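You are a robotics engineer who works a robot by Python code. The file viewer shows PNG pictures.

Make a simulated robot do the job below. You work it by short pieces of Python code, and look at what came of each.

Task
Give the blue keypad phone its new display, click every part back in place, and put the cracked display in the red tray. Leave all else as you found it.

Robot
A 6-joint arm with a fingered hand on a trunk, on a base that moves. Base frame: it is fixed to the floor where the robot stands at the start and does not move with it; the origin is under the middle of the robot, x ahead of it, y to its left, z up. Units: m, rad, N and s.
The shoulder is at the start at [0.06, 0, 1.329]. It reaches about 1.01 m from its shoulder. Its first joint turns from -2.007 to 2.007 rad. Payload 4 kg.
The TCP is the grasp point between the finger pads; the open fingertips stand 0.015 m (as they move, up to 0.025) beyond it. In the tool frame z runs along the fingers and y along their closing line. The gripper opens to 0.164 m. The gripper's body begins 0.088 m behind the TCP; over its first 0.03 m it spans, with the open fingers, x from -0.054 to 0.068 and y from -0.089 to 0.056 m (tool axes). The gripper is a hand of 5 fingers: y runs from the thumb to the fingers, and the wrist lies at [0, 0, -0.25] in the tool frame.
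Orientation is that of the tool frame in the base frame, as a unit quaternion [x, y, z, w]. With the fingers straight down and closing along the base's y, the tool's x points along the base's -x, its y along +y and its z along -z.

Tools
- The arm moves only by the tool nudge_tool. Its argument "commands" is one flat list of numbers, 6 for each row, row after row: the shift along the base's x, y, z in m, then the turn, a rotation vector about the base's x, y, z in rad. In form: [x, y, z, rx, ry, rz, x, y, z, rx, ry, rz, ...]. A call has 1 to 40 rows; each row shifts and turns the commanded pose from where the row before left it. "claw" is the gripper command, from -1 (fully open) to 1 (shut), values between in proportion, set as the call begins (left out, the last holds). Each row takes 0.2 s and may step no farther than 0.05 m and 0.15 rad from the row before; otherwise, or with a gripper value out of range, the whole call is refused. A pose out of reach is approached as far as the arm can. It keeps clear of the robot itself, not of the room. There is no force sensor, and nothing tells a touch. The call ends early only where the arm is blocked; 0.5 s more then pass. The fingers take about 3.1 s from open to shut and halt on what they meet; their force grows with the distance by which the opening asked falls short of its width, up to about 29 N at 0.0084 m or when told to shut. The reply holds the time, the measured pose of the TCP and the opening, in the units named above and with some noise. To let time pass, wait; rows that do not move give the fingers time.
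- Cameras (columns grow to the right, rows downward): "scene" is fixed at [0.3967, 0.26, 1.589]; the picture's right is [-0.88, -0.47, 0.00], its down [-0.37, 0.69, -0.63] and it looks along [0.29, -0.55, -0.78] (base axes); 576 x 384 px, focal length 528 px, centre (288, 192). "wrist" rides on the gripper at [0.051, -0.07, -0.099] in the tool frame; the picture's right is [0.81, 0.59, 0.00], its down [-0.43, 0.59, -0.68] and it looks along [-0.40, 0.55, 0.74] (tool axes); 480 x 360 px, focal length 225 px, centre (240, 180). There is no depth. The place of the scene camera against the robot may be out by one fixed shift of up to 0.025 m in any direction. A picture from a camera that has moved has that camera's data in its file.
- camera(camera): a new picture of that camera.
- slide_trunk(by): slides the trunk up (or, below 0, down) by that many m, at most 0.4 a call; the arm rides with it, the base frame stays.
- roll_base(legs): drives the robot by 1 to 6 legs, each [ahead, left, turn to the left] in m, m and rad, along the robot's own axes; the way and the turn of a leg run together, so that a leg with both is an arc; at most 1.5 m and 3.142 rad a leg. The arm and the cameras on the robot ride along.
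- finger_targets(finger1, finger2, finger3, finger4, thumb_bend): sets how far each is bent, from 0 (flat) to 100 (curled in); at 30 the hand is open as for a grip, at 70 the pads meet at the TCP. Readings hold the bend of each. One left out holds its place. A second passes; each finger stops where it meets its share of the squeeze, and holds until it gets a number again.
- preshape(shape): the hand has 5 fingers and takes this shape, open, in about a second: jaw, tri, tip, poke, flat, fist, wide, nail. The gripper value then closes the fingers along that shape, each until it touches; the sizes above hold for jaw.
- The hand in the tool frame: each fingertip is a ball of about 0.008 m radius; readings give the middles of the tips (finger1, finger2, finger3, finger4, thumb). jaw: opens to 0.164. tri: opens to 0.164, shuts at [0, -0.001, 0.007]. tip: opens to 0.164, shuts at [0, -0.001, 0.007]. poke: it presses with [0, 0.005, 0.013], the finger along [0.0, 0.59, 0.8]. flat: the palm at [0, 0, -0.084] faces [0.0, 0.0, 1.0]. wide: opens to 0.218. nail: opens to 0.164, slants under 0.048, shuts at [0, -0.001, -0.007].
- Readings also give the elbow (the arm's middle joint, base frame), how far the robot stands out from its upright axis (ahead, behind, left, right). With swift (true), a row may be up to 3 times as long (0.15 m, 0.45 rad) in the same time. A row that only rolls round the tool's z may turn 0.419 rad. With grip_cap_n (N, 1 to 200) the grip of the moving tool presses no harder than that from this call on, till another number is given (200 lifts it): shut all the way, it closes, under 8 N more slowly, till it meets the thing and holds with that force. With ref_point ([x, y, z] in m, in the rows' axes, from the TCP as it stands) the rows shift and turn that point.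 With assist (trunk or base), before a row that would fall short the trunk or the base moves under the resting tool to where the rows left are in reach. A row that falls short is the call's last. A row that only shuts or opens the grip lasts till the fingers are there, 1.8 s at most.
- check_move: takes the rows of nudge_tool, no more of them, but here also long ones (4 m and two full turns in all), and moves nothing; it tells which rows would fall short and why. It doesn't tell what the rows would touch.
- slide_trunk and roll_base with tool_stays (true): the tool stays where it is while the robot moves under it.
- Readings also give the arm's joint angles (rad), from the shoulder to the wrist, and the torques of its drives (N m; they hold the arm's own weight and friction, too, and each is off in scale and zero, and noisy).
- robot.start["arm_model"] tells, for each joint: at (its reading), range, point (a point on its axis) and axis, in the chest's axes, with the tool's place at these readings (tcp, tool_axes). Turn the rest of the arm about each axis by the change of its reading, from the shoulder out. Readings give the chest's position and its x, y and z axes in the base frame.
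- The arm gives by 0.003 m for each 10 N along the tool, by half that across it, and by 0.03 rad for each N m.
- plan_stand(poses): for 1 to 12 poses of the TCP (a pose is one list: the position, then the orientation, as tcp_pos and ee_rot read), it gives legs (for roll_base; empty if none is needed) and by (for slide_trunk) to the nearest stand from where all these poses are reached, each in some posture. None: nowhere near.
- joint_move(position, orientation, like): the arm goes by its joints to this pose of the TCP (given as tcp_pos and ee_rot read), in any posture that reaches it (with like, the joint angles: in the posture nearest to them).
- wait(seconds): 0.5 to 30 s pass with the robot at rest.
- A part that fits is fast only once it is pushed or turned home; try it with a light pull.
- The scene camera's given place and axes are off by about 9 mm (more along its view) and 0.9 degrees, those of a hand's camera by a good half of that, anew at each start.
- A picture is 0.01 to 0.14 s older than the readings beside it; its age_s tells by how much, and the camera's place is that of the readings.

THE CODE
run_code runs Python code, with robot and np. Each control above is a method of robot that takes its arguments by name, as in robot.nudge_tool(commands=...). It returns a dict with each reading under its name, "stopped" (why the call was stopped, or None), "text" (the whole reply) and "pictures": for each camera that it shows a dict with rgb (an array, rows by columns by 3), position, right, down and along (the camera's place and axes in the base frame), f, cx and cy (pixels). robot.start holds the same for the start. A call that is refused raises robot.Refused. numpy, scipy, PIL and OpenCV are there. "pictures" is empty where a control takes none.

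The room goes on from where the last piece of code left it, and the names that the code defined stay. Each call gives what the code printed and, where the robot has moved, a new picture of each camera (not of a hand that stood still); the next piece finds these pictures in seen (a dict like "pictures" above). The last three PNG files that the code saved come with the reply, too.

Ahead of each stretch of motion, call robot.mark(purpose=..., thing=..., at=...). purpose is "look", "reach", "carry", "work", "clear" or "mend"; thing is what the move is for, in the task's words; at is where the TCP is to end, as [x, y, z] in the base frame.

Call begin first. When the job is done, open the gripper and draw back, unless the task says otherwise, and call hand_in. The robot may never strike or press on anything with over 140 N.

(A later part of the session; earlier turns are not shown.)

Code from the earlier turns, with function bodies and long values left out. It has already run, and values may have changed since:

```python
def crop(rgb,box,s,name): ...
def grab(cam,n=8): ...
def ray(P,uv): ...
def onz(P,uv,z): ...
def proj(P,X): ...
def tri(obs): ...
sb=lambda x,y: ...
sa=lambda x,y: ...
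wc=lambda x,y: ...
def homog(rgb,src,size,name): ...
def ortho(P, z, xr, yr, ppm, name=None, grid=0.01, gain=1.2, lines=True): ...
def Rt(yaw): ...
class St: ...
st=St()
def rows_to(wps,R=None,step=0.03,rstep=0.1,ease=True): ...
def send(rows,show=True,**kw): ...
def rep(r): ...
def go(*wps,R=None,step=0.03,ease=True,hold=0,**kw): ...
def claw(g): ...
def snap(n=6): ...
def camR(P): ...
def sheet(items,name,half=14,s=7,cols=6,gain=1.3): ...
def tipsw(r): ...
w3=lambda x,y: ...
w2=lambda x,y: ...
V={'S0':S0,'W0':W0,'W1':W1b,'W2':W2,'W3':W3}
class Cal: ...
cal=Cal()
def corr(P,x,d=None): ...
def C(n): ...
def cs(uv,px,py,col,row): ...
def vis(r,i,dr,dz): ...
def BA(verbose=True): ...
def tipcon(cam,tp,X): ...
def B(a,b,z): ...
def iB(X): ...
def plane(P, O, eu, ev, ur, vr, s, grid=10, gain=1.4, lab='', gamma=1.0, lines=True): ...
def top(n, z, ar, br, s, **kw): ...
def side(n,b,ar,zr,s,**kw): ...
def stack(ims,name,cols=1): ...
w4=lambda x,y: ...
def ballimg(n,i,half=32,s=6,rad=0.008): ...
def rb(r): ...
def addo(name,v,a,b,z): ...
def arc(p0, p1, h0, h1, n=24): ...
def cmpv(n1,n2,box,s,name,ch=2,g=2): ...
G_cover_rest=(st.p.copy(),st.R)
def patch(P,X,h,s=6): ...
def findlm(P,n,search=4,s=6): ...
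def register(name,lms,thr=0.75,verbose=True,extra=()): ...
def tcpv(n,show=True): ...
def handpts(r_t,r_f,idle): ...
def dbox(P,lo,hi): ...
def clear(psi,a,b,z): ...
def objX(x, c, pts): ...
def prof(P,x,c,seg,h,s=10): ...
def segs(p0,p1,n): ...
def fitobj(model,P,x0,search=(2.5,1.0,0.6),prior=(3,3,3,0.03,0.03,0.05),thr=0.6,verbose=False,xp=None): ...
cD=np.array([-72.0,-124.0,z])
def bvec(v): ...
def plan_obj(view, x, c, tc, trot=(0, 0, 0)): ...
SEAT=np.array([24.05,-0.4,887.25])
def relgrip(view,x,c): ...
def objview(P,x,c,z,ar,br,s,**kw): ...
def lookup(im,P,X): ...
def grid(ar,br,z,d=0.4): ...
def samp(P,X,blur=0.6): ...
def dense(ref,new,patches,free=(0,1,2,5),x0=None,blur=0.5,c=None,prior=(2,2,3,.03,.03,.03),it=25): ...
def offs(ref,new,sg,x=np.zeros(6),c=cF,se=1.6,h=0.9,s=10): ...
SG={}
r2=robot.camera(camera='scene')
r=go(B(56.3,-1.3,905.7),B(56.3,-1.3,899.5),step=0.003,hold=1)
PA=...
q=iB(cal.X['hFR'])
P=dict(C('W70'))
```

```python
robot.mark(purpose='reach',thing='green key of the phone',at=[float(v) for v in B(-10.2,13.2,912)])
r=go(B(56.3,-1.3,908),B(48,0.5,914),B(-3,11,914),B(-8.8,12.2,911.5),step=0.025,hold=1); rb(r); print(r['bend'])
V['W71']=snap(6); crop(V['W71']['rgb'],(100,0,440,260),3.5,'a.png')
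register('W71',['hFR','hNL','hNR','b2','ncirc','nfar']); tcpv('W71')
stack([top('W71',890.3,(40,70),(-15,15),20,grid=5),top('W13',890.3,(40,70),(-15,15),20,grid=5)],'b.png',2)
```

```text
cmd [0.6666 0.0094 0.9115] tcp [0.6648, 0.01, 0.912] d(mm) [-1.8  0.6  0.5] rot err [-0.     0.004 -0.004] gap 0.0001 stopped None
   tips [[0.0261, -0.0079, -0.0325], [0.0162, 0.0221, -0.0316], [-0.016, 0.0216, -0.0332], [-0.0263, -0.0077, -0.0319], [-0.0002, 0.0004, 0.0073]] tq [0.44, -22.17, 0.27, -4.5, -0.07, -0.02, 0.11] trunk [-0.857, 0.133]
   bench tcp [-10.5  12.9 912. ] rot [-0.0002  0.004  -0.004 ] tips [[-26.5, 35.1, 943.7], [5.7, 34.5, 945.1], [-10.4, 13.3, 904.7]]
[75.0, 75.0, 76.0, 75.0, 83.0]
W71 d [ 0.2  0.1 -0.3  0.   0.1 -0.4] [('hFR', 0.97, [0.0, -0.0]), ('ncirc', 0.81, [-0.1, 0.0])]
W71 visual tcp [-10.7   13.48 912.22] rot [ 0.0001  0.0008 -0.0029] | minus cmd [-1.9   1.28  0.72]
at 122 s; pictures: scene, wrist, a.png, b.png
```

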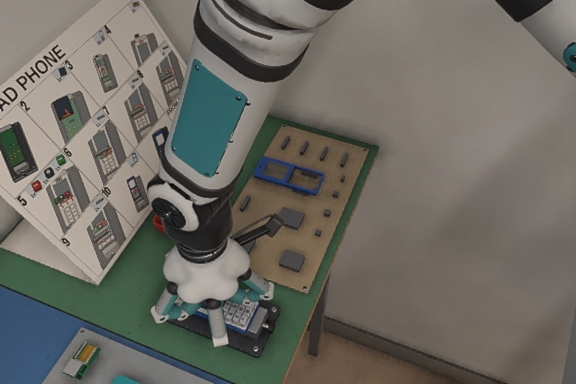

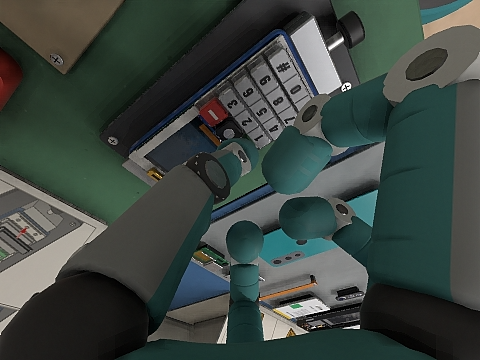

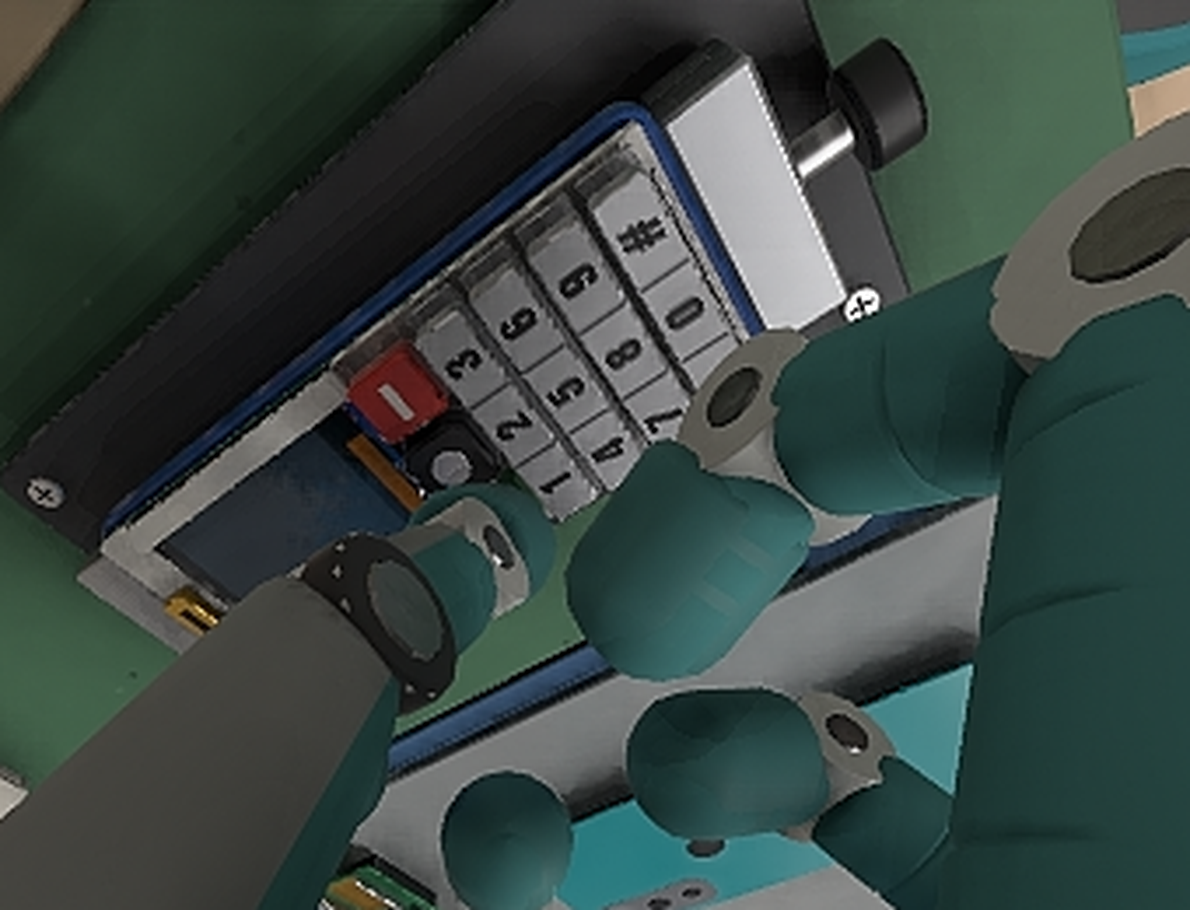

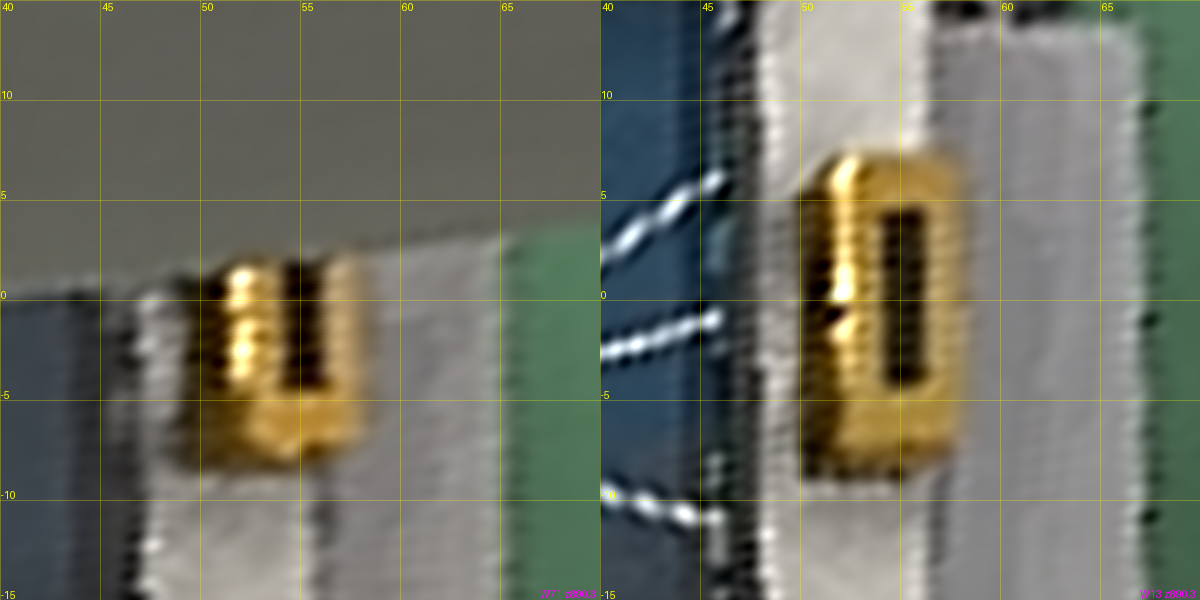

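```python
OFF=np.array([1.6,-1.2,0])
def tap(a,b,nxt,zp=903.6,zh=911.8):
    # from the hover over (a,b): press, rise, and go on to the hover over nxt
    P=lambda a,b,z:B(a+OFF[0],b+OFF[1],z)
    pts=[P(a,b,908.5),P(a,b,905.5),P(a,b,zp),P(a,b,zp),P(a,b,908.5),P(a,b,zh+0.5)]
    pts+=[P((a+nxt[0])/2,(b+nxt[1])/2,zh+1.2),P(nxt[0],nxt[1],zh),P(nxt[0],nxt[1],zh-0.5)]
    d=np.diff(np.vstack([st.p]+pts),axis=0)
    return send(np.c_[d,np.zeros_like(d)])
for nm,(a,b),nx in [('green key',(-10.2,13.4),(-10.2,-0.2)),('black key',(-10.2,-0.2),(-10.2,-13.8)),('red key',(-10.2,-13.8),(-22.8,-0.2))]:
    robot.mark(purpose='work',thing=nm+' of the phone (press home)',at=[float(v) for v in B(a,b,909)])
    r=tap(a,b,nx); rb(r)
    if r['stopped']: break
V['W72']=snap(6); crop(V['W72']['rgb'],(100,0,440,260),3.5,'a.png')
register('W72',['hFR','hNL','hNR','b2','ncirc','nfar']); tcpv('W72')
stack([top('W72',893.4,(-62,5),(-25,25),12,grid=5),top('W71',893.4,(-62,5),(-25,25),12,grid=5),top('W13',893.4,(-62,5),(-25,25),12,grid=5)],'b.png',2)
```

```text
cmd [ 0.6681 -0.0041  0.9113] tcp [0.6661, -0.0032, 0.9109] d(mm) [-2.   0.9 -0.4] rot err [-0.     0.004 -0.004] gap 0.0001 stopped None
   tips [[0.0261, -0.0079, -0.0325], [0.0162, 0.0221, -0.0316], [-0.016, 0.0216, -0.0332], [-0.0263, -0.0077, -0.0319], [-0.0004, 0.0002, 0.0064]] tq [0.08, -21.97, 0.42, -5.2, -0.23, -0.13, 0.09] trunk [-0.857, 0.133]
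   bench tcp [-10.5  -0.3 910.9] rot [-0.0002  0.004  -0.004 ] tips [[-26.5, 21.8, 942.6], [5.7, 21.2, 944.0], [-10.1, -0.1, 904.5]]
cmd [ 0.6693 -0.0176  0.9113] tcp [0.6658, -0.0164, 0.9115] d(mm) [-3.5  1.2  0.2] rot err [-0.     0.004 -0.004] gap 0.0001 stopped None
   tips [[0.0261, -0.0079, -0.0325], [0.0162, 0.0221, -0.0316], [-0.016, 0.0216, -0.0332], [-0.0263, -0.0077, -0.0319], [-0.0004, 0.0002, 0.0064]] tq [-0.69, -22.01, -0.41, -4.4, -0.19, -0.09, 0.14] trunk [-0.857, 0.133]
   bench tcp [-12.  -13.4 911.5] rot [-0.0002  0.004  -0.004 ] tips [[-28.0, 8.7, 943.2], [4.2, 8.1, 944.6], [-11.6, -13.2, 905.1]]
cmd [ 0.6555 -0.0053  0.9113] tcp [0.654, -0.0049, 0.911] d(mm) [-1.5  0.4 -0.3] rot err [-0.002  0.004 -0.004] gap 0.0001 stopped None
   tips [[0.0261, -0.0079, -0.0325], [0.0162, 0.0221, -0.0316], [-0.016, 0.0216, -0.0332], [-0.0263, -0.0077, -0.0319], [0.0, 0.0007, 0.0068]] tq [-0.23, -21.95, 0.22, -5.08, 0.09, 0.16, -0.02] trunk [-0.857, 0.133]
   bench tcp [-22.7  -0.9 911. ] rot [-0.0022  0.0039 -0.004 ] tips [[-38.7, 21.3, 942.6], [-6.5, 20.7, 944.1], [-22.7, -0.2, 904.2]]
W72 d [ 0.9  0.2 -0.   0.7  0.1 -2.4] [('hFR', 0.96, [-0.1, -0.3]), ('hNR', 0.97, [0.0, 0.1]), ('ncirc', 0.97, [0.1, 0.1])]
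W72 visual tcp [-23.12   0.24 911.55] rot [-0.0005  0.0002 -0.0048] | minus cmd [-1.92  1.64  0.25]
at 128 s; pictures: scene, wrist, a.png, b.png
```

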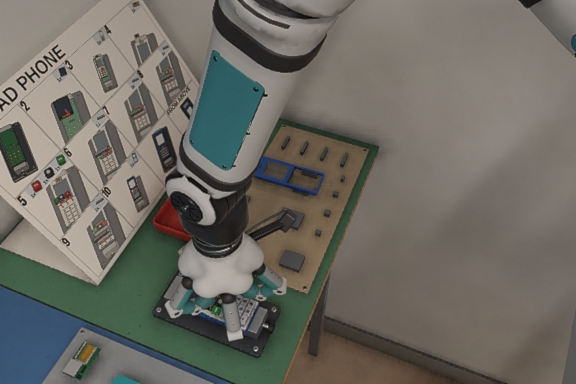

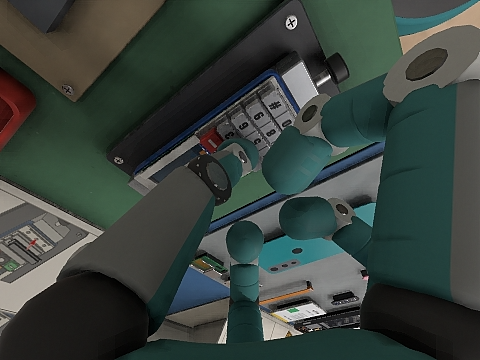

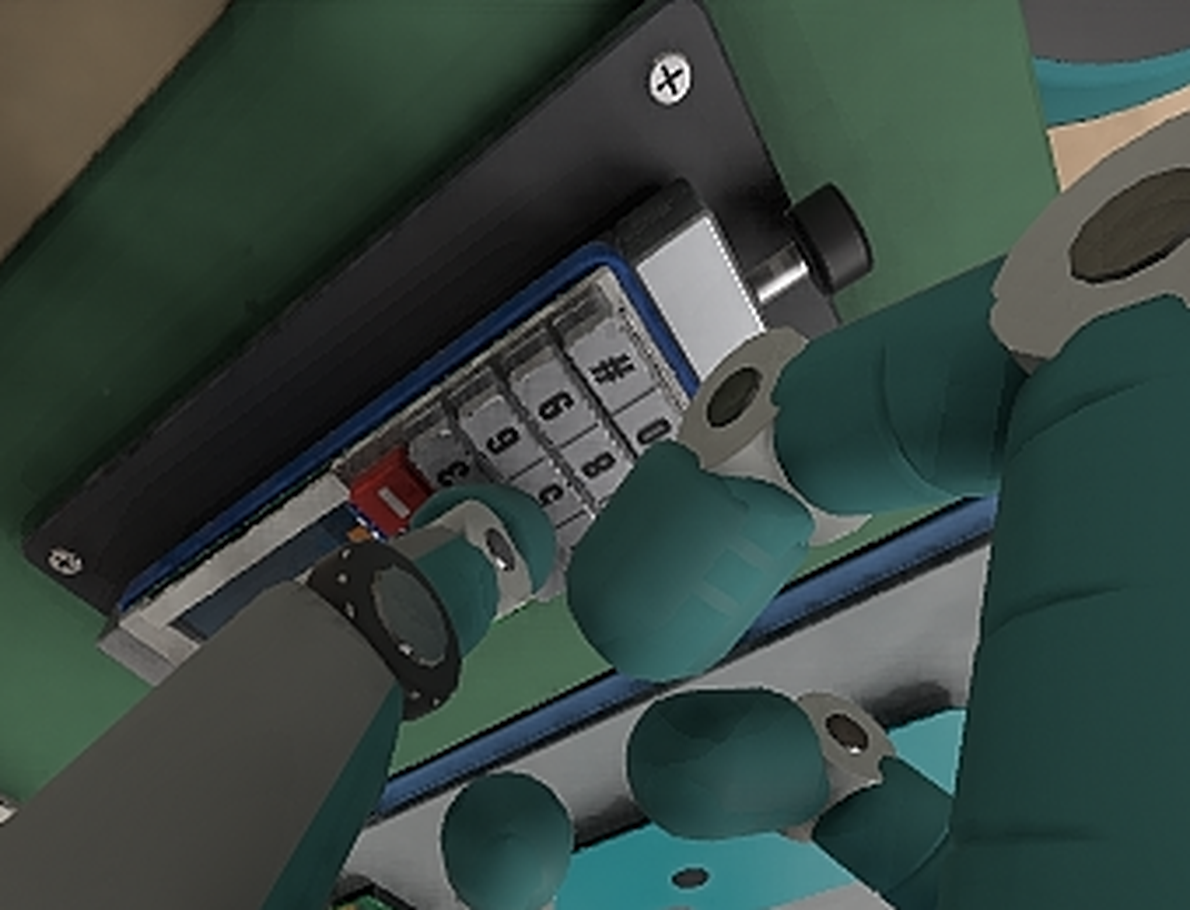

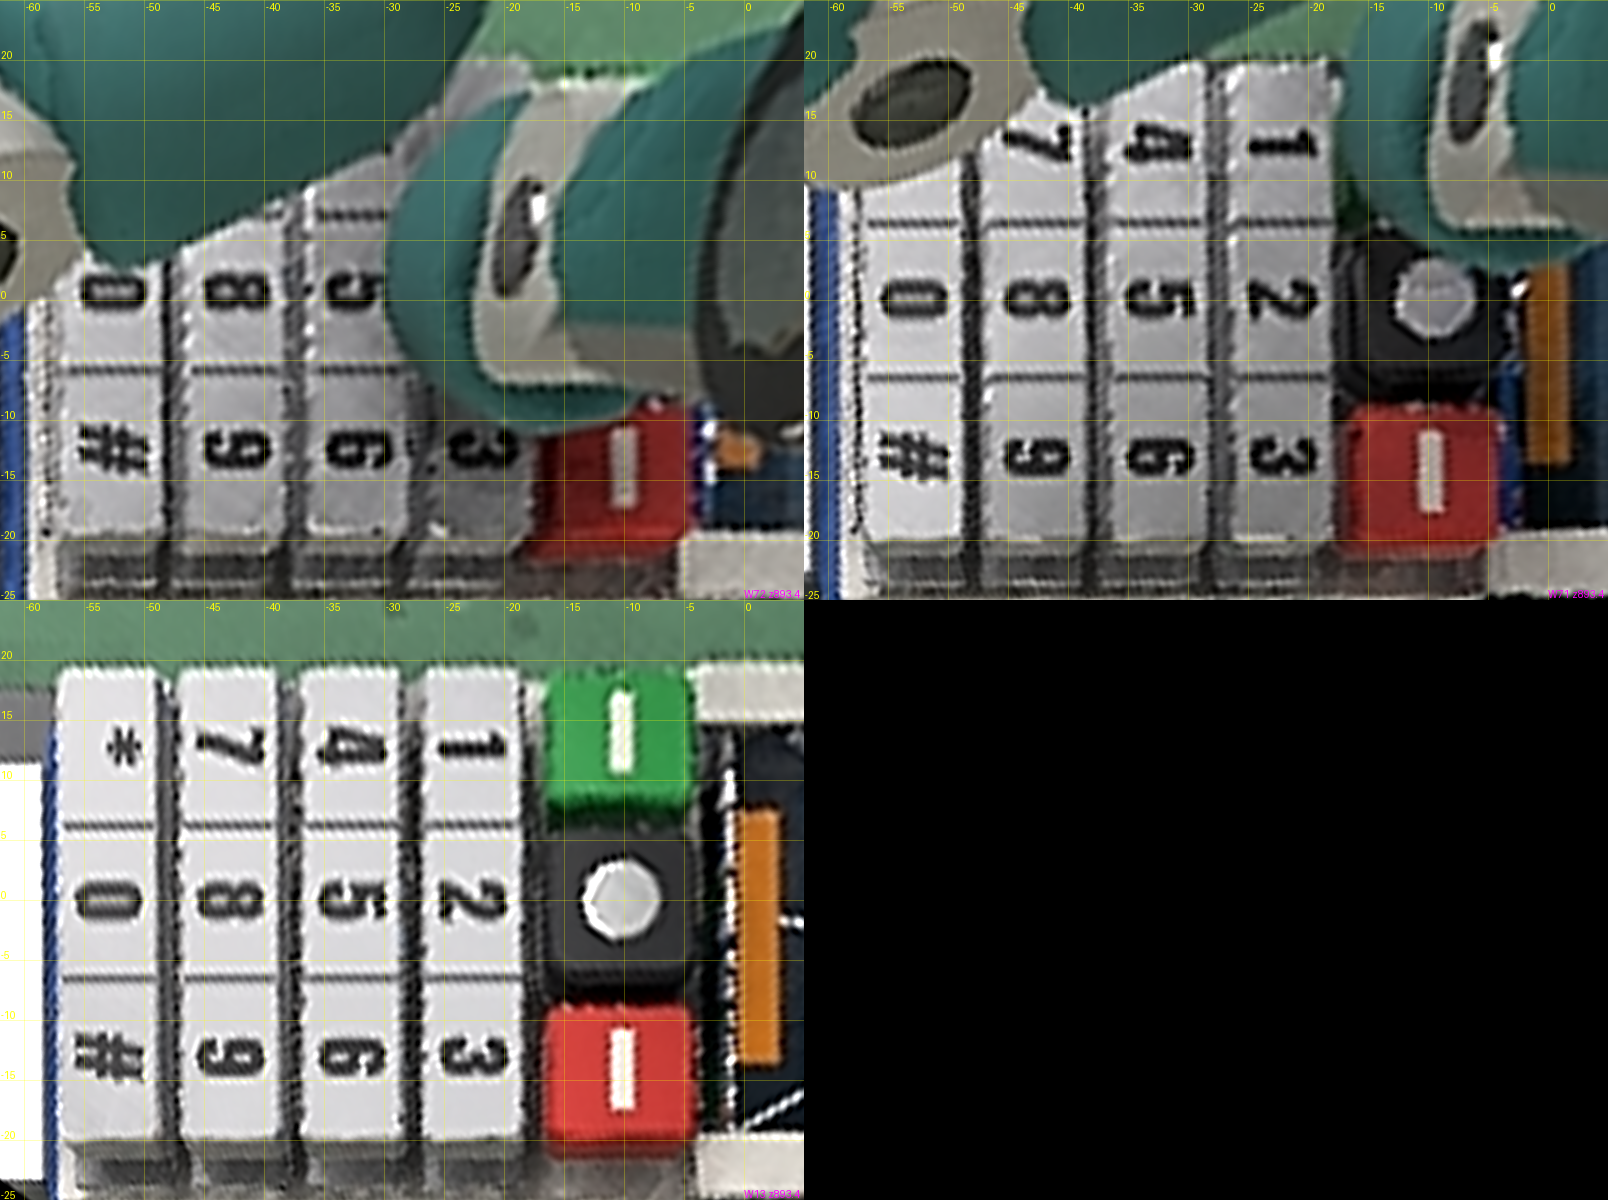

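```python
for ref in ['W13','W21']:
  for new in ['W66','W71','W72']:
    print(ref,new,'red',dense(ref,new,[grid((-13,-7),(-18.5,-10),893.4,0.25)],free=(0,1))[0][:2],
       '6',dense(ref,new,[grid((-36.5,-29.5),(-17,-5),893.4,0.25)],free=(0,1))[0][:2],
       '9',dense(ref,new,[grid((-46.5,-39.5),(-17,-5),893.4,0.25)],free=(0,1))[0][:2],
       'rail',[round(offs(ref,new,SG[k])[0],2) for k in ('near in 6','near in 12','rail end','tray bottom -22','tray bottom -42')])
```

```text
W13 W66 red [-0.31, 0.5] 6 [-0.47, 0.69] 9 [-0.67, 0.7] rail [np.float64(0.17), np.float64(0.18), np.float64(0.38), np.float64(0.1), np.float64(0.15)]
W13 W71 red [0.37, -0.18] 6 [0.38, 0.02] 9 [0.23, 0.02] rail [np.float64(-0.11), np.float64(-0.19), np.float64(-0.06), np.float64(-0.26), np.float64(-0.31)]
W13 W72 red [0.22, 0.07] 6 [0.63, 0.62] 9 [0.54, 0.63] rail [np.float64(0.19), np.float64(0.18), np.float64(-0.21), np.float64(0.17), np.float64(0.15)]
W21 W66 red [-0.3, 0.41] 6 [-0.42, 0.64] 9 [-0.62, 0.64] rail [np.float64(0.15), np.float64(0.12), np.float64(0.36), np.float64(0.08), np.float64(0.08)]
W21 W71 red [0.39, -0.25] 6 [0.42, -0.03] 9 [0.28, -0.04] rail [np.float64(-0.13), np.float64(-0.24), np.float64(-0.07), np.float64(-0.28), np.float64(-0.37)]
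W21 W72 red [0.23, 0.02] 6 [0.67, 0.57] 9 [0.58, 0.58] rail [np.float64(0.17), np.float64(0.13), np.float64(-0.22), np.float64(0.15), np.float64(0.09)]
at 128 s; pictures: none, as the robot has not moved
```

```python
seq=[('key row 1 2 3',(-22.8,-0.2),(-32.8,-0.2)),('key row 4 5 6',(-32.8,-0.2),(-42.9,-0.2)),('key row 7 8 9',(-42.9,-0.2),(-52.9,-0.2))]
OFF=np.array([1.8,-1.3,0])
for nm,(a,b),nx in seq:
    robot.mark(purpose='work',thing=nm+' of the phone (press home)',at=[float(v) for v in B(a,b,909)])
    r=tap(a,b,nx,zp=903.0); rb(r)
    if r['stopped']: break
robot.mark(purpose='work',thing='key row * 0 # of the phone (press home)',at=[float(v) for v in B(-52.9,-0.2,909)])
P_=lambda a,b,z:B(a+OFF[0],b+OFF[1],z)
pts=[P_(-52.9,-0.2,z) for z in (908.5,905.5,903,903,908.5,914)]
d=np.diff(np.vstack([st.p]+pts),axis=0); r=send(np.c_[d,np.zeros_like(d)]); rb(r)
robot.mark(purpose='clear',thing='keys of the phone',at=[float(v) for v in B(-25,-5,935)])
r=go(B(-45,-1.5,925),B(-25,-3,935),step=0.02,hold=1); rb(r)
V['W73']=snap(6); crop(V['W73']['rgb'],(100,0,440,260),3.5,'a.png')
register('W73',['hFR','hNL','hNR','b2','ncirc','nfar']); tcpv('W73')
stack([top('W73',893.4,(-62,5),(-25,25),12,grid=5),top('W13',893.4,(-62,5),(-25,25),12,grid=5)],'b.png',2)
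```

```text
cmd [ 0.6458 -0.0063  0.9113] tcp [0.6442, -0.0054, 0.9116] d(mm) [-1.6  0.9  0.3] rot err [-0.     0.004 -0.004] gap 0.0001 stopped None
   tips [[0.0261, -0.0079, -0.0325], [0.0162, 0.0221, -0.0316], [-0.016, 0.0216, -0.0332], [-0.0263, -0.0077, -0.0319], [-0.0001, 0.0001, 0.0067]] tq [0.1, -21.23, 0.37, -4.45, -0.11, -0.16, 0.0] trunk [-0.857, 0.133]
   bench tcp [-32.5  -0.5 911.6] rot [-0.0002  0.004  -0.004 ] tips [[-48.5, 21.7, 943.3], [-16.3, 21.1, 944.7], [-32.4, -0.3, 904.9]]
cmd [ 0.6357 -0.0073  0.9113] tcp [0.6342, -0.0076, 0.9126] d(mm) [-1.5 -0.3  1.3] rot err [-0.     0.002 -0.004] gap 0.0001 stopped None
   tips [[0.0261, -0.0079, -0.0325], [0.0162, 0.0221, -0.0316], [-0.016, 0.0216, -0.0332], [-0.0263, -0.0077, -0.0319], [0.0002, 0.0005, 0.0069]] tq [0.33, -21.73, 1.26, -3.63, -0.02, 0.0, 0.0] trunk [-0.857, 0.133]
   bench tcp [-42.6  -1.7 912.6] rot [-0.0001  0.002  -0.004 ] tips [[-58.7, 20.5, 944.2], [-26.5, 19.8, 945.8], [-42.9, -1.2, 905.7]]
cmd [ 0.6258 -0.0082  0.9113] tcp [0.6245, -0.0084, 0.9118] d(mm) [-1.3 -0.2  0.5] rot err [-0.     0.004 -0.004] gap 0.0001 stopped None
   tips [[0.0261, -0.0079, -0.0325], [0.0162, 0.0221, -0.0316], [-0.016, 0.0216, -0.0332], [-0.0263, -0.0077, -0.0319], [0.0002, 0.0005, 0.0069]] tq [-0.08, -20.6, 0.42, -3.87, -0.16, 0.11, 0.04] trunk [-0.857, 0.133]
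   bench tcp [-52.4  -1.6 911.8] rot [-0.0002  0.004  -0.004 ] tips [[-68.4, 20.6, 943.5], [-36.2, 19.9, 944.9], [-52.6, -1.1, 904.9]]
cmd [ 0.6258 -0.0082  0.914 ] tcp [0.624, -0.0082, 0.9149] d(mm) [-1.8 -0.   0.9] rot err [-0.     0.004 -0.004] gap 0.0001 stopped None
   tips [[0.0261, -0.0079, -0.0325], [0.0162, 0.0221, -0.0316], [-0.016, 0.0216, -0.0332], [-0.0263, -0.0077, -0.0319], [0.0002, 0.0005, 0.0069]] tq [0.34, -20.23, 0.77, -4.46, 0.02, 0.12, 0.0] trunk [-0.857, 0.133]
   bench tcp [-52.9  -1.3 914.9] rot [-0.0002  0.004  -0.004 ] tips [[-68.8, 20.8, 946.6], [-36.6, 20.2, 948.0], [-53.1, -0.8, 908.0]]
cmd [ 0.6519 -0.0072  0.935 ] tcp [0.6518, -0.0072, 0.935] d(mm) [-0.1  0.   0. ] rot err [-0.     0.004 -0.004] gap 0.0001 stopped None
   tips [[0.0261, -0.0079, -0.0325], [0.0162, 0.0221, -0.0316], [-0.016, 0.0216, -0.0332], [-0.0263, -0.0077, -0.0319], [-0.0001, -0.0003, 0.0059]] tq [-0.96, -21.57, 0.47, -4.77, 0.03, 0.03, 0.12] trunk [-0.857, 0.133]
   bench tcp [-25.1  -3.  935. ] rot [-0.0002  0.004  -0.004 ] tips [[-41.1, 19.2, 966.7], [-8.9, 18.6, 968.1], [-25.0, -3.3, 929.1]]
W73 d [ 0.4  0.5 -0.9  0.2  0.5 -2.6] [('hFR', 0.94, [-0.1, -0.3]), ('hNR', 0.97, [0.0, 0.2])]
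W73 visual tcp [-25.59  -1.77 935.17] rot [-0.0006  0.0025 -0.0055] | minus cmd [-0.59  1.23  0.17]
at 137 s; pictures: scene, wrist, a.png, b.png
```

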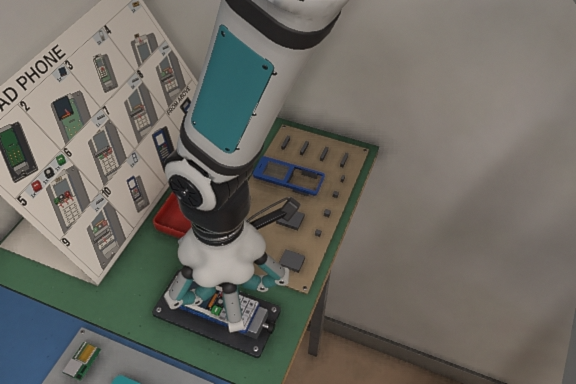

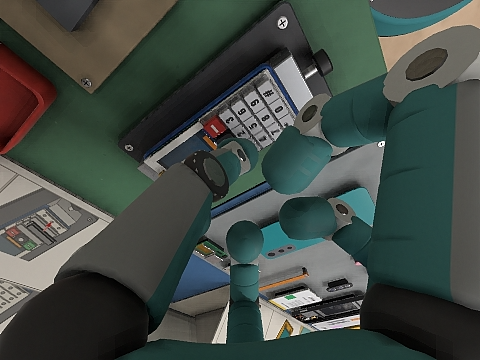

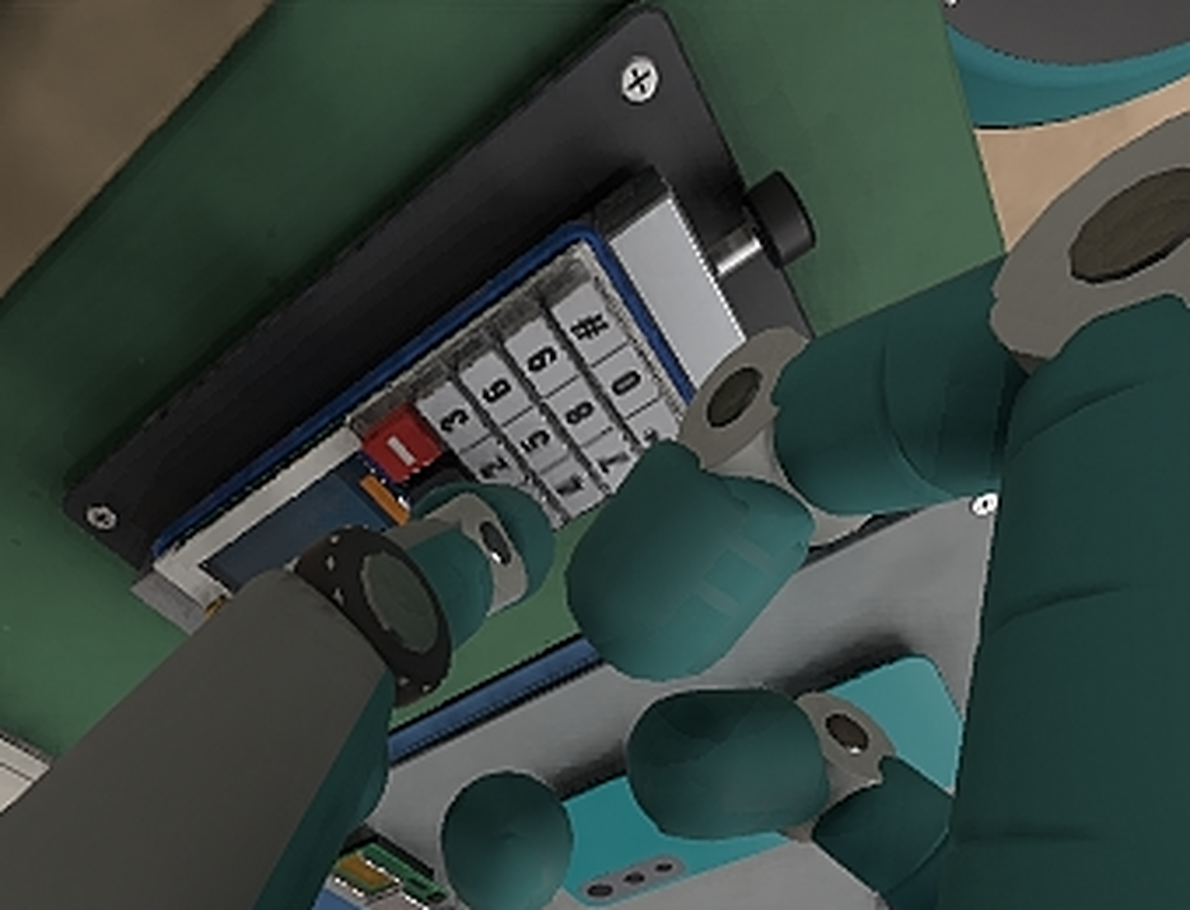

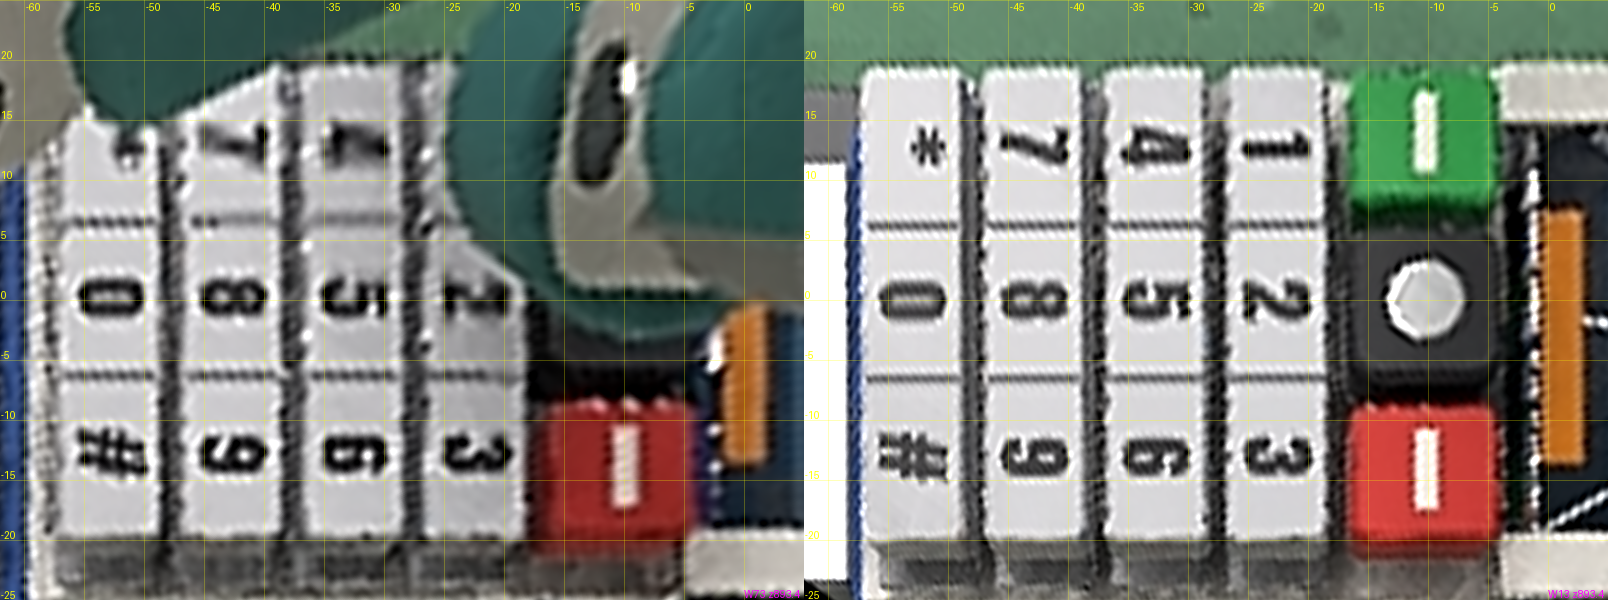

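```python
robot.mark(purpose='reach',thing='front cover of the phone',at=[float(v) for v in B(-0.9,-277,874)])
r=robot.preshape(shape='tri'); st.r=r; rep(r)
V['W74']=snap(8); crop(V['W74']['rgb'],(100,0,440,260),3.5,'a.png')
register('W74',['hFR','hNL','hNR','b2','ncirc','nfar']); tcpv('W74')
stack([top('W74',893.4,(-62,5),(-25,25),12,grid=5),top('W13',893.4,(-62,5),(-25,25),12,grid=5)],'b.png',2)
KP={'red':grid((-13,-7),(-18.5,-10),893.4,0.25),'blk':grid((-14.5,-6),(-4.5,4),893.4,0.25),'grn':grid((-13,-7),(9.5,18),893.4,0.25),'ear':grid((53,57.5),(-6,6),890.3,0.25)}
for a,nm in ((-22.8,'321'),(-32.8,'654'),(-42.9,'987'),(-52.9,'#0*')):
    KP[nm[0]]=grid((a-3.5,a+3.5),(-17,-5),893.4,0.25); KP[nm[2]]=grid((a-3.5,a+3.5),(5,17),893.4,0.25)
def keycheck(new,ref='W13'):
    print(new,{k:dense(ref,new,[p],free=(0,1))[0][:2] for k,p in KP.items()})
    print('  frame',{k:round(float(offs(ref,new,SG[k])[0]),2) for k in ('near in 6','near in 12','near in 46','far in 10','far in 30','rail end','bar out','tray bottom -22','tray bottom -42')})
keycheck('W74'); keycheck('W67')
```

```text
cmd [ 0.6519 -0.0072  0.935 ] tcp [0.6517, -0.0071, 0.9351] d(mm) [-0.2  0.1  0.1] rot err [-0.     0.004 -0.004] gap 0.1571 stopped None
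   tips [[0.1071, -0.0345, -0.0047], [0.0521, 0.071, 0.0064], [-0.0521, 0.0708, 0.0074], [-0.1059, -0.0335, -0.005], [0.0009, -0.0857, 0.0096]] tq [0.05, -21.83, 0.53, -5.17, -0.1, -0.05, 0.07] trunk [-0.857, 0.133]
W74 d [ 0.3  0.5 -0.7  0.2  0.2 -1.4] [('hFR', 0.95, [-0.1, -0.3]), ('hNR', 0.98, [0.0, 0.1]), ('ncirc', 0.98, [-0.1, -0.0]), ('nfar', 0.91, [0.1, 0.1])]
W74 visual tcp [-25.85  -1.57 935.44] rot [-0.0006  0.0017 -0.0045] | minus cmd [-0.85  1.43  0.44]
W74 {'red': [0.25, 0.28], 'blk': [0.31, 0.32], 'grn': [0.21, 0.44], 'ear': [0.22, 0.17], '3': [0.27, 0.29], '1': [0.22, 0.35], '6': [0.22, 0.31], '4': [0.19, 0.4], '9': [0.23, 0.31], '7': [0.22, 0.4], '#': [0.19, 0.33], '*': [0.17, 0.31]}
  frame {'near in 6': 0.28, 'near in 12': 0.26, 'near in 46': 0.43, 'far in 10': 0.06, 'far in 30': 0.11, 'rail end': -0.39, 'bar out': -0.37, 'tray bottom -22': 0.14, 'tray bottom -42': 0.13}
W67 {'red': [-0.18, 0.64], 'blk': [0.3, 1.02], 'grn': [-0.07, 1.0], 'ear': [0.86, 0.82], '3': [-0.06, 0.77], '1': [-0.02, 1.04], '6': [-0.21, 0.83], '4': [-0.19, 1.1], '9': [-0.37, 0.85], '7': [-0.31, 1.12], '#': [-0.57, 0.88], '*': [-0.45, 1.27]}
  frame {'near in 6': 0.39, 'near in 12': 0.41, 'near in 46': 0.47, 'far in 10': 0.41, 'far in 30': 0.36, 'rail end': 0.06, 'bar out': -0.61, 'tray bottom -22': 0.33, 'tray bottom -42': 0.52}
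at 138 s; pictures: scene, wrist, a.png, b.png
```

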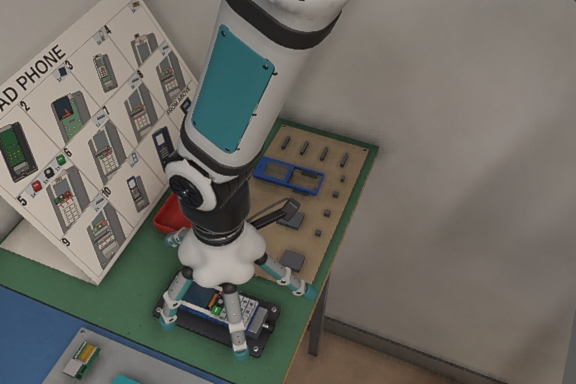

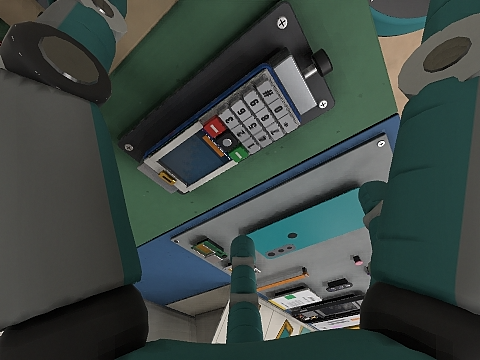

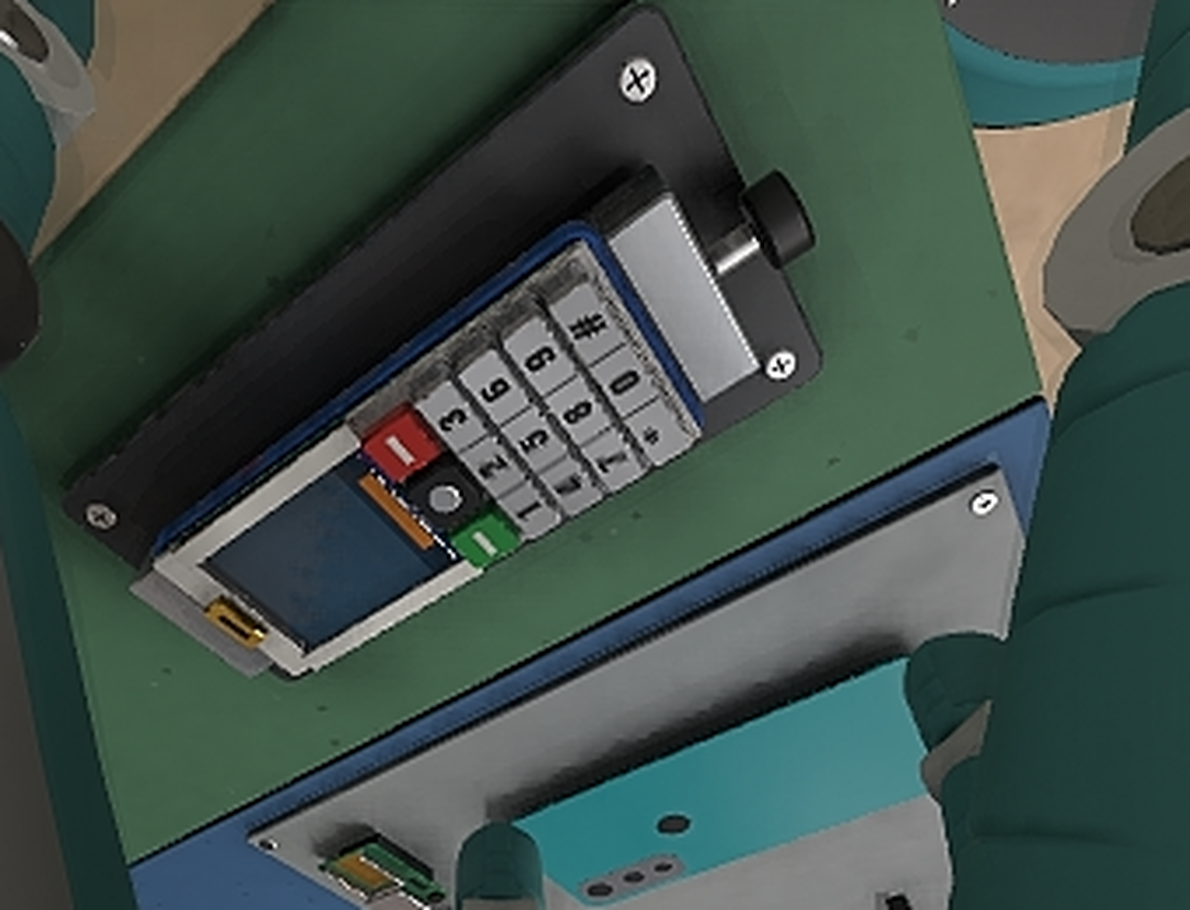

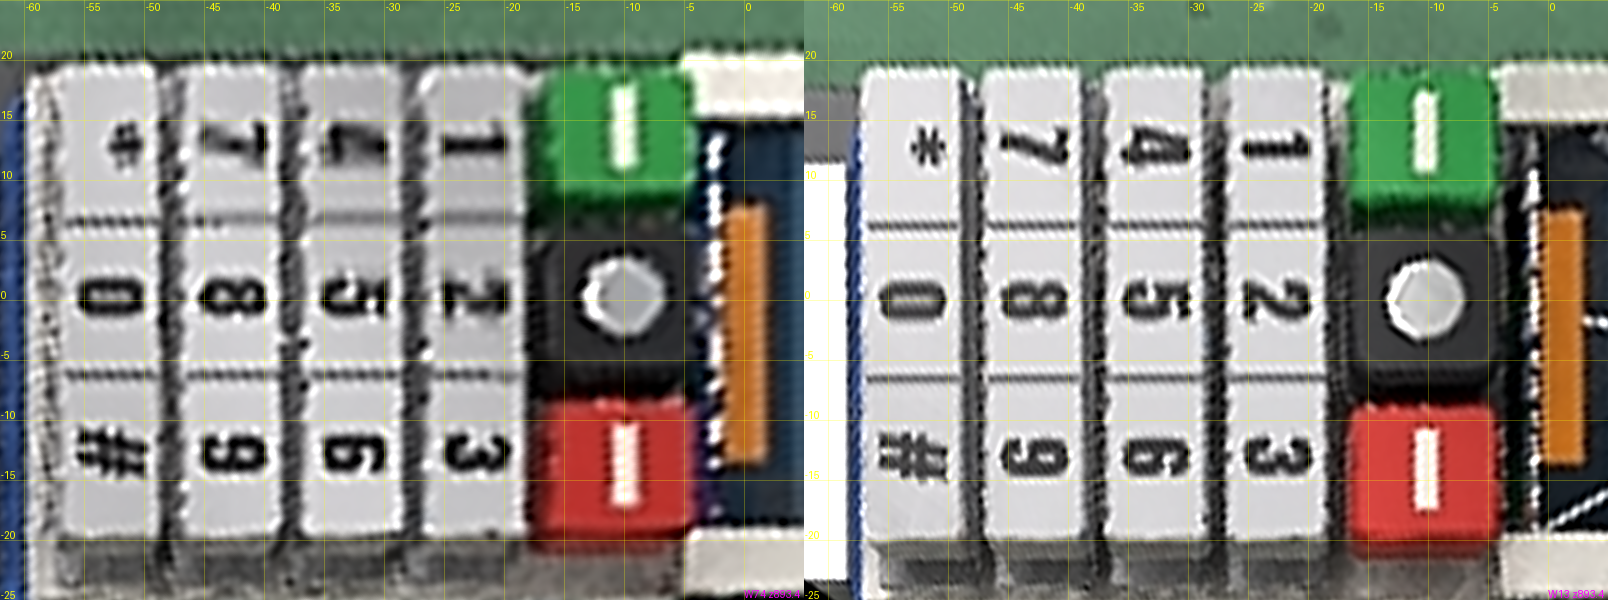

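```python
DP={'flex-':grid((-0.3,5.8),(-13,-6),887.4,0.25),'flex+':grid((-0.3,5.8),(6,13),887.4,0.25)}
for ref in ('W13','W21'):
  for new in ['W13','W23','W64','W65','W66','W74']:
    if ref!=new: print(ref,new,{k:dense(ref,new,[p],free=(0,1))[0][:2] for k,p in DP.items()},{k:round(float(offs(ref,new,SG[k])[0]),2) for k in ('near in 6','near in 12','far in 10','rail end')})
stack([top(n,887.25,(-6,60),(-24,24),11,grid=5,gain=1.8) for n in ('W74','W13','W66','W21')],'b.png',2)
print(SEAT,cD, iB(G_cover_rest) if hasattr(G_cover_rest,'shape') else G_cover_rest)
```

```text
W13 W23 {'flex-': [0.0, 0.06], 'flex+': [-0.01, -0.07]} {'near in 6': 0.06, 'near in 12': 0.08, 'far in 10': 0.03, 'rail end': 0.04}
W13 W64 {'flex-': [-0.03, -0.26], 'flex+': [-0.0, -0.27]} {'near in 6': -0.02, 'near in 12': 0.01, 'far in 10': -0.01, 'rail end': 0.36}
W13 W65 {'flex-': [-0.01, -0.18], 'flex+': [0.01, -0.17]} {'near in 6': 0.12, 'near in 12': 0.16, 'far in 10': 0.22, 'rail end': 0.34}
W13 W66 {'flex-': [-0.0, -0.12], 'flex+': [-0.02, -0.11]} {'near in 6': 0.17, 'near in 12': 0.18, 'far in 10': -0.24, 'rail end': 0.38}
W13 W74 {'flex-': [0.55, 0.03], 'flex+': [0.52, -0.0]} {'near in 6': 0.28, 'near in 12': 0.26, 'far in 10': 0.06, 'rail end': -0.39}
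W21 W13 {'flex-': [0.04, -0.04], 'flex+': [0.06, -0.06]} {'near in 6': -0.01, 'near in 12': -0.05, 'far in 10': -0.05, 'rail end': -0.04}
W21 W23 {'flex-': [0.01, 0.01], 'flex+': [0.03, -0.07]} {'near in 6': 0.04, 'near in 12': 0.03, 'far in 10': -0.0, 'rail end': 0.02}
W21 W64 {'flex-': [0.01, -0.3], 'flex+': [0.08, -0.28]} {'near in 6': -0.04, 'near in 12': -0.05, 'far in 10': -0.05, 'rail end': 0.34}
W21 W65 {'flex-': [0.02, -0.21], 'flex+': [0.08, -0.2]} {'near in 6': 0.1, 'near in 12': 0.11, 'far in 10': 0.17, 'rail end': 0.32}
W21 W66 {'flex-': [0.02, -0.14], 'flex+': [0.05, -0.15]} {'near in 6': 0.15, 'near in 12': 0.12, 'far in 10': -0.24, 'rail end': 0.36}
W21 W74 {'flex-': [0.61, -0.01], 'flex+': [0.65, -0.04]} {'near in 6': 0.26, 'near in 12': 0.2, 'far in 10': 0.03, 'rail end': -0.39}
[ 24.05  -0.4  887.25] [ -72.  -124.   867.6] (array([ 0.7031, -0.2774,  0.8713]), Rotation.from_matrix(array([[-0.9955, -0.0949,  0.002 ],
                            [-0.0949,  0.9955,  0.004 ],
                            [-0.0024,  0.0038, -1.    ]])))
at 138 s; pictures: b.png
```

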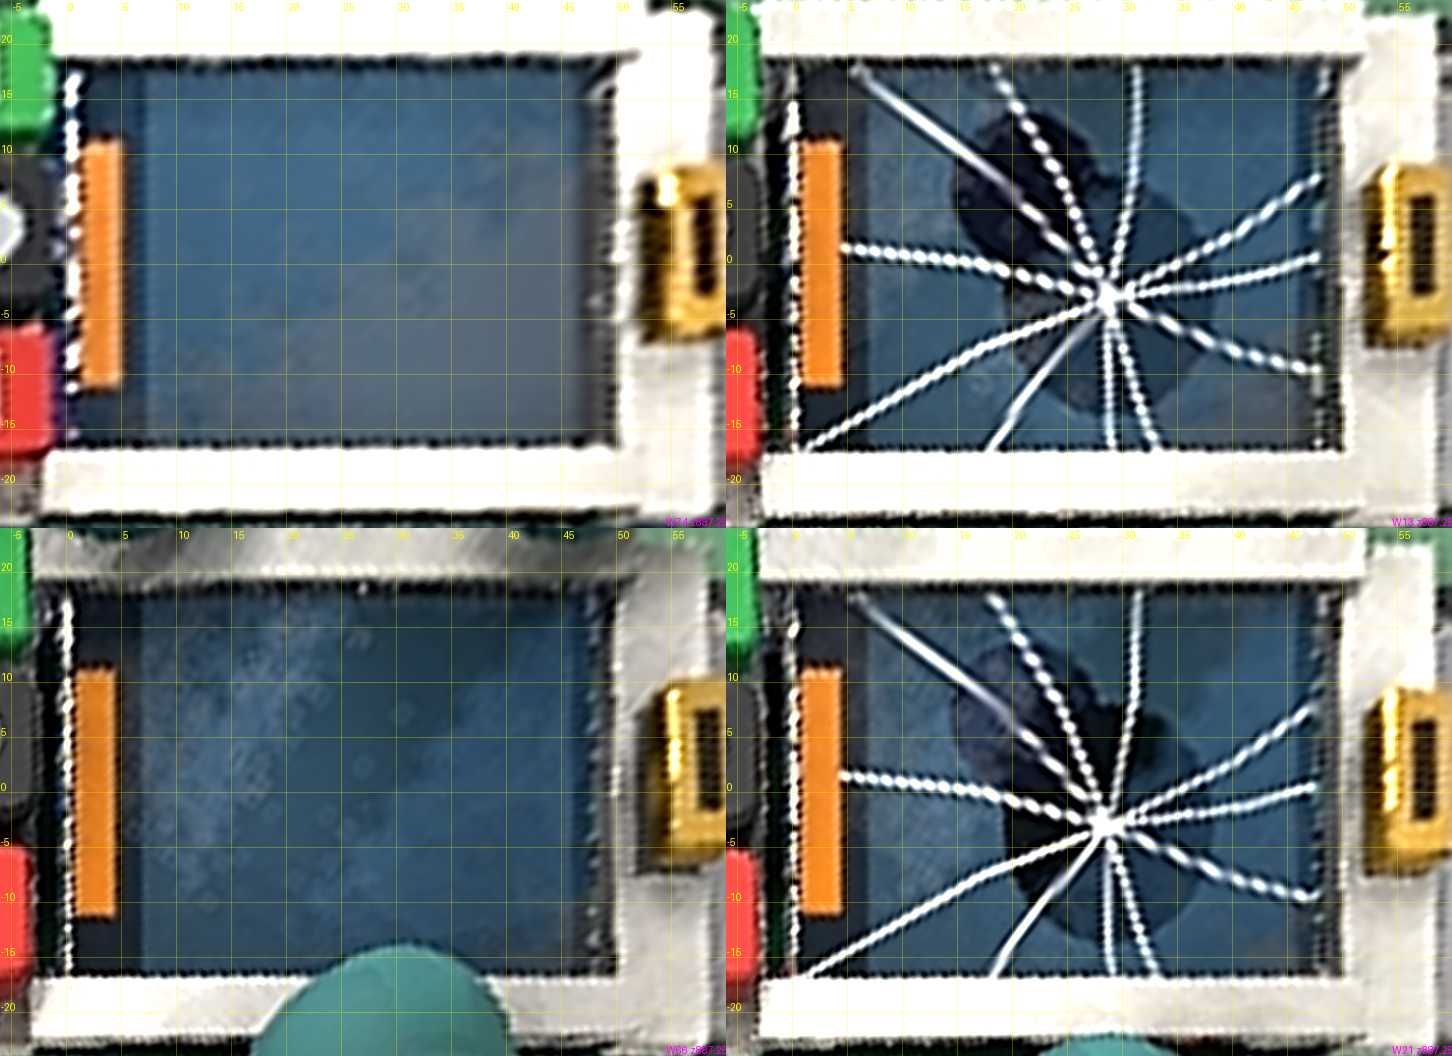

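```python
for k in list(range(21,28))+list(range(32,37))+list(range(44,57)):
    n='W%d'%k; r=V[n].get('r'); 
    p,R=tcpv(n,False)
    print(n,'cmd',np.round(iB(V[n]['cmd'][0]),1),'vis',np.round(iB(p),1),'tq',r['joint torques'][1],'gap',r['finger_gap'],'t',round(r['clock'],1))
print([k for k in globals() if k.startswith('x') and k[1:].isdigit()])
for k in range(33,57):
    if 'x%d'%k in globals(): print(k,np.round(cD+globals()['x%d'%k][:3],2),np.round(np.degrees(globals()['x%d'%k][3:]),2))
```

```text
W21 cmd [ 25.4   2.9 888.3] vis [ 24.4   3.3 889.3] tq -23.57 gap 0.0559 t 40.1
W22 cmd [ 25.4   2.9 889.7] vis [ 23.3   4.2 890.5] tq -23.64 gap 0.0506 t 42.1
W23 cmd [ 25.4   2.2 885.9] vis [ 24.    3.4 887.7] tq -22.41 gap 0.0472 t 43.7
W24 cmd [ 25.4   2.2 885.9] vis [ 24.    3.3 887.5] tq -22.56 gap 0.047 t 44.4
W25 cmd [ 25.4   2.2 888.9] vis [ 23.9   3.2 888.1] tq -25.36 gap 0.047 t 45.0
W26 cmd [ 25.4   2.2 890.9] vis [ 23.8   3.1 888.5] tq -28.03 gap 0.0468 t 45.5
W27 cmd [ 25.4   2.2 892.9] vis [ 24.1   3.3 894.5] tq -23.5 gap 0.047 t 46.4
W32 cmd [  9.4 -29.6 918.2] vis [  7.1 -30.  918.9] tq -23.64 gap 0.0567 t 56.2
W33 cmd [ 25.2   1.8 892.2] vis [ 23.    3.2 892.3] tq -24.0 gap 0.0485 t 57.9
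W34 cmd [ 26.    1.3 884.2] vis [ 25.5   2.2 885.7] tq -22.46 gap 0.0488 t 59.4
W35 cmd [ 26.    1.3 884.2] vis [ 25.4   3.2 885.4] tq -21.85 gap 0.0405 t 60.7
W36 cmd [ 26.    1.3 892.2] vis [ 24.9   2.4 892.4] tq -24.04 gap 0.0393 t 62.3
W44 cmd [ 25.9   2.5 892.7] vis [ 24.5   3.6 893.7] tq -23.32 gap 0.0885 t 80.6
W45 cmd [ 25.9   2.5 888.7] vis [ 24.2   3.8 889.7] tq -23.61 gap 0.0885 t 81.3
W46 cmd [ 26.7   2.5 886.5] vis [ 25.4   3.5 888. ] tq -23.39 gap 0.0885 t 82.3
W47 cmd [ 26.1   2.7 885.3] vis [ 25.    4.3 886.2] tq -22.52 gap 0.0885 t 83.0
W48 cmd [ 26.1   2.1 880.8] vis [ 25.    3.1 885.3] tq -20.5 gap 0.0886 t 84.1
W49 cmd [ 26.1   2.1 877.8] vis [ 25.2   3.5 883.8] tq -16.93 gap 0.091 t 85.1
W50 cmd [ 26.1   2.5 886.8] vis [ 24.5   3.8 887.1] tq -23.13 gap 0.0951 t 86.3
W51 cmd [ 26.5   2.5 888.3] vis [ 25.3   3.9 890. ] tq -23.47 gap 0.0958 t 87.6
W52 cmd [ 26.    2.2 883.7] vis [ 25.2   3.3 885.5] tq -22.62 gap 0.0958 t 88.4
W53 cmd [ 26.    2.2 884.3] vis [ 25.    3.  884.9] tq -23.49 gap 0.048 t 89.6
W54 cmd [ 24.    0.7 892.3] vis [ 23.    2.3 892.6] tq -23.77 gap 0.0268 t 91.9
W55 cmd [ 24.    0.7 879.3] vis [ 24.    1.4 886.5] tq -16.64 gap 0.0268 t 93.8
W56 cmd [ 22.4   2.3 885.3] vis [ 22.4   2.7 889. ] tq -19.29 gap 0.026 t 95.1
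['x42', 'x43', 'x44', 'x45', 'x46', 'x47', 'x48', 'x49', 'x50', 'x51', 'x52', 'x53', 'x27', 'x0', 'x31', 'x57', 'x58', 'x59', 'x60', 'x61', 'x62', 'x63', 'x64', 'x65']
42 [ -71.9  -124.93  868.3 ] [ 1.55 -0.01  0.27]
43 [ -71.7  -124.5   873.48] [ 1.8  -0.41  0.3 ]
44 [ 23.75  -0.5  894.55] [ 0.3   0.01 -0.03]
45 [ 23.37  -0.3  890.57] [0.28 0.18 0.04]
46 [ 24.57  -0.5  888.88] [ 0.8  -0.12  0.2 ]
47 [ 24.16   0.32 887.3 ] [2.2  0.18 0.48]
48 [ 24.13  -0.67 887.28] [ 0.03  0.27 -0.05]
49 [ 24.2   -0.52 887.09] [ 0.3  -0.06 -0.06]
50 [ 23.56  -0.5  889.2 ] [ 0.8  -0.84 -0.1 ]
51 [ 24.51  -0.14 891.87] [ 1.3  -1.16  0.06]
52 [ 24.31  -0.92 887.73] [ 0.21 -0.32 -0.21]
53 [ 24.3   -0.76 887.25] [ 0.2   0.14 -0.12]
at 138 s; pictures: none, as the robot has not moved
```

```python
print([n for n in V if not n.startswith('W')])
S_now=grab('scene',8)
crop(V['S0']['rgb'],(0,0,230,290),4.5,'a.png')
stack([top(n,887.25,(-10,60),(-30,30),10,grid=5,gain=1.8) for n in ('W32','W33','W36','W54')],'b.png',2)
```

```text
['S0', 'S4', 'S7', 'S8', 'S12', 'S13', 'S15', 'S17', 'S18', 'S28', 'S32', 'S37', 'S39', 'S40']
at 138 s; pictures: a.png, b.png
```

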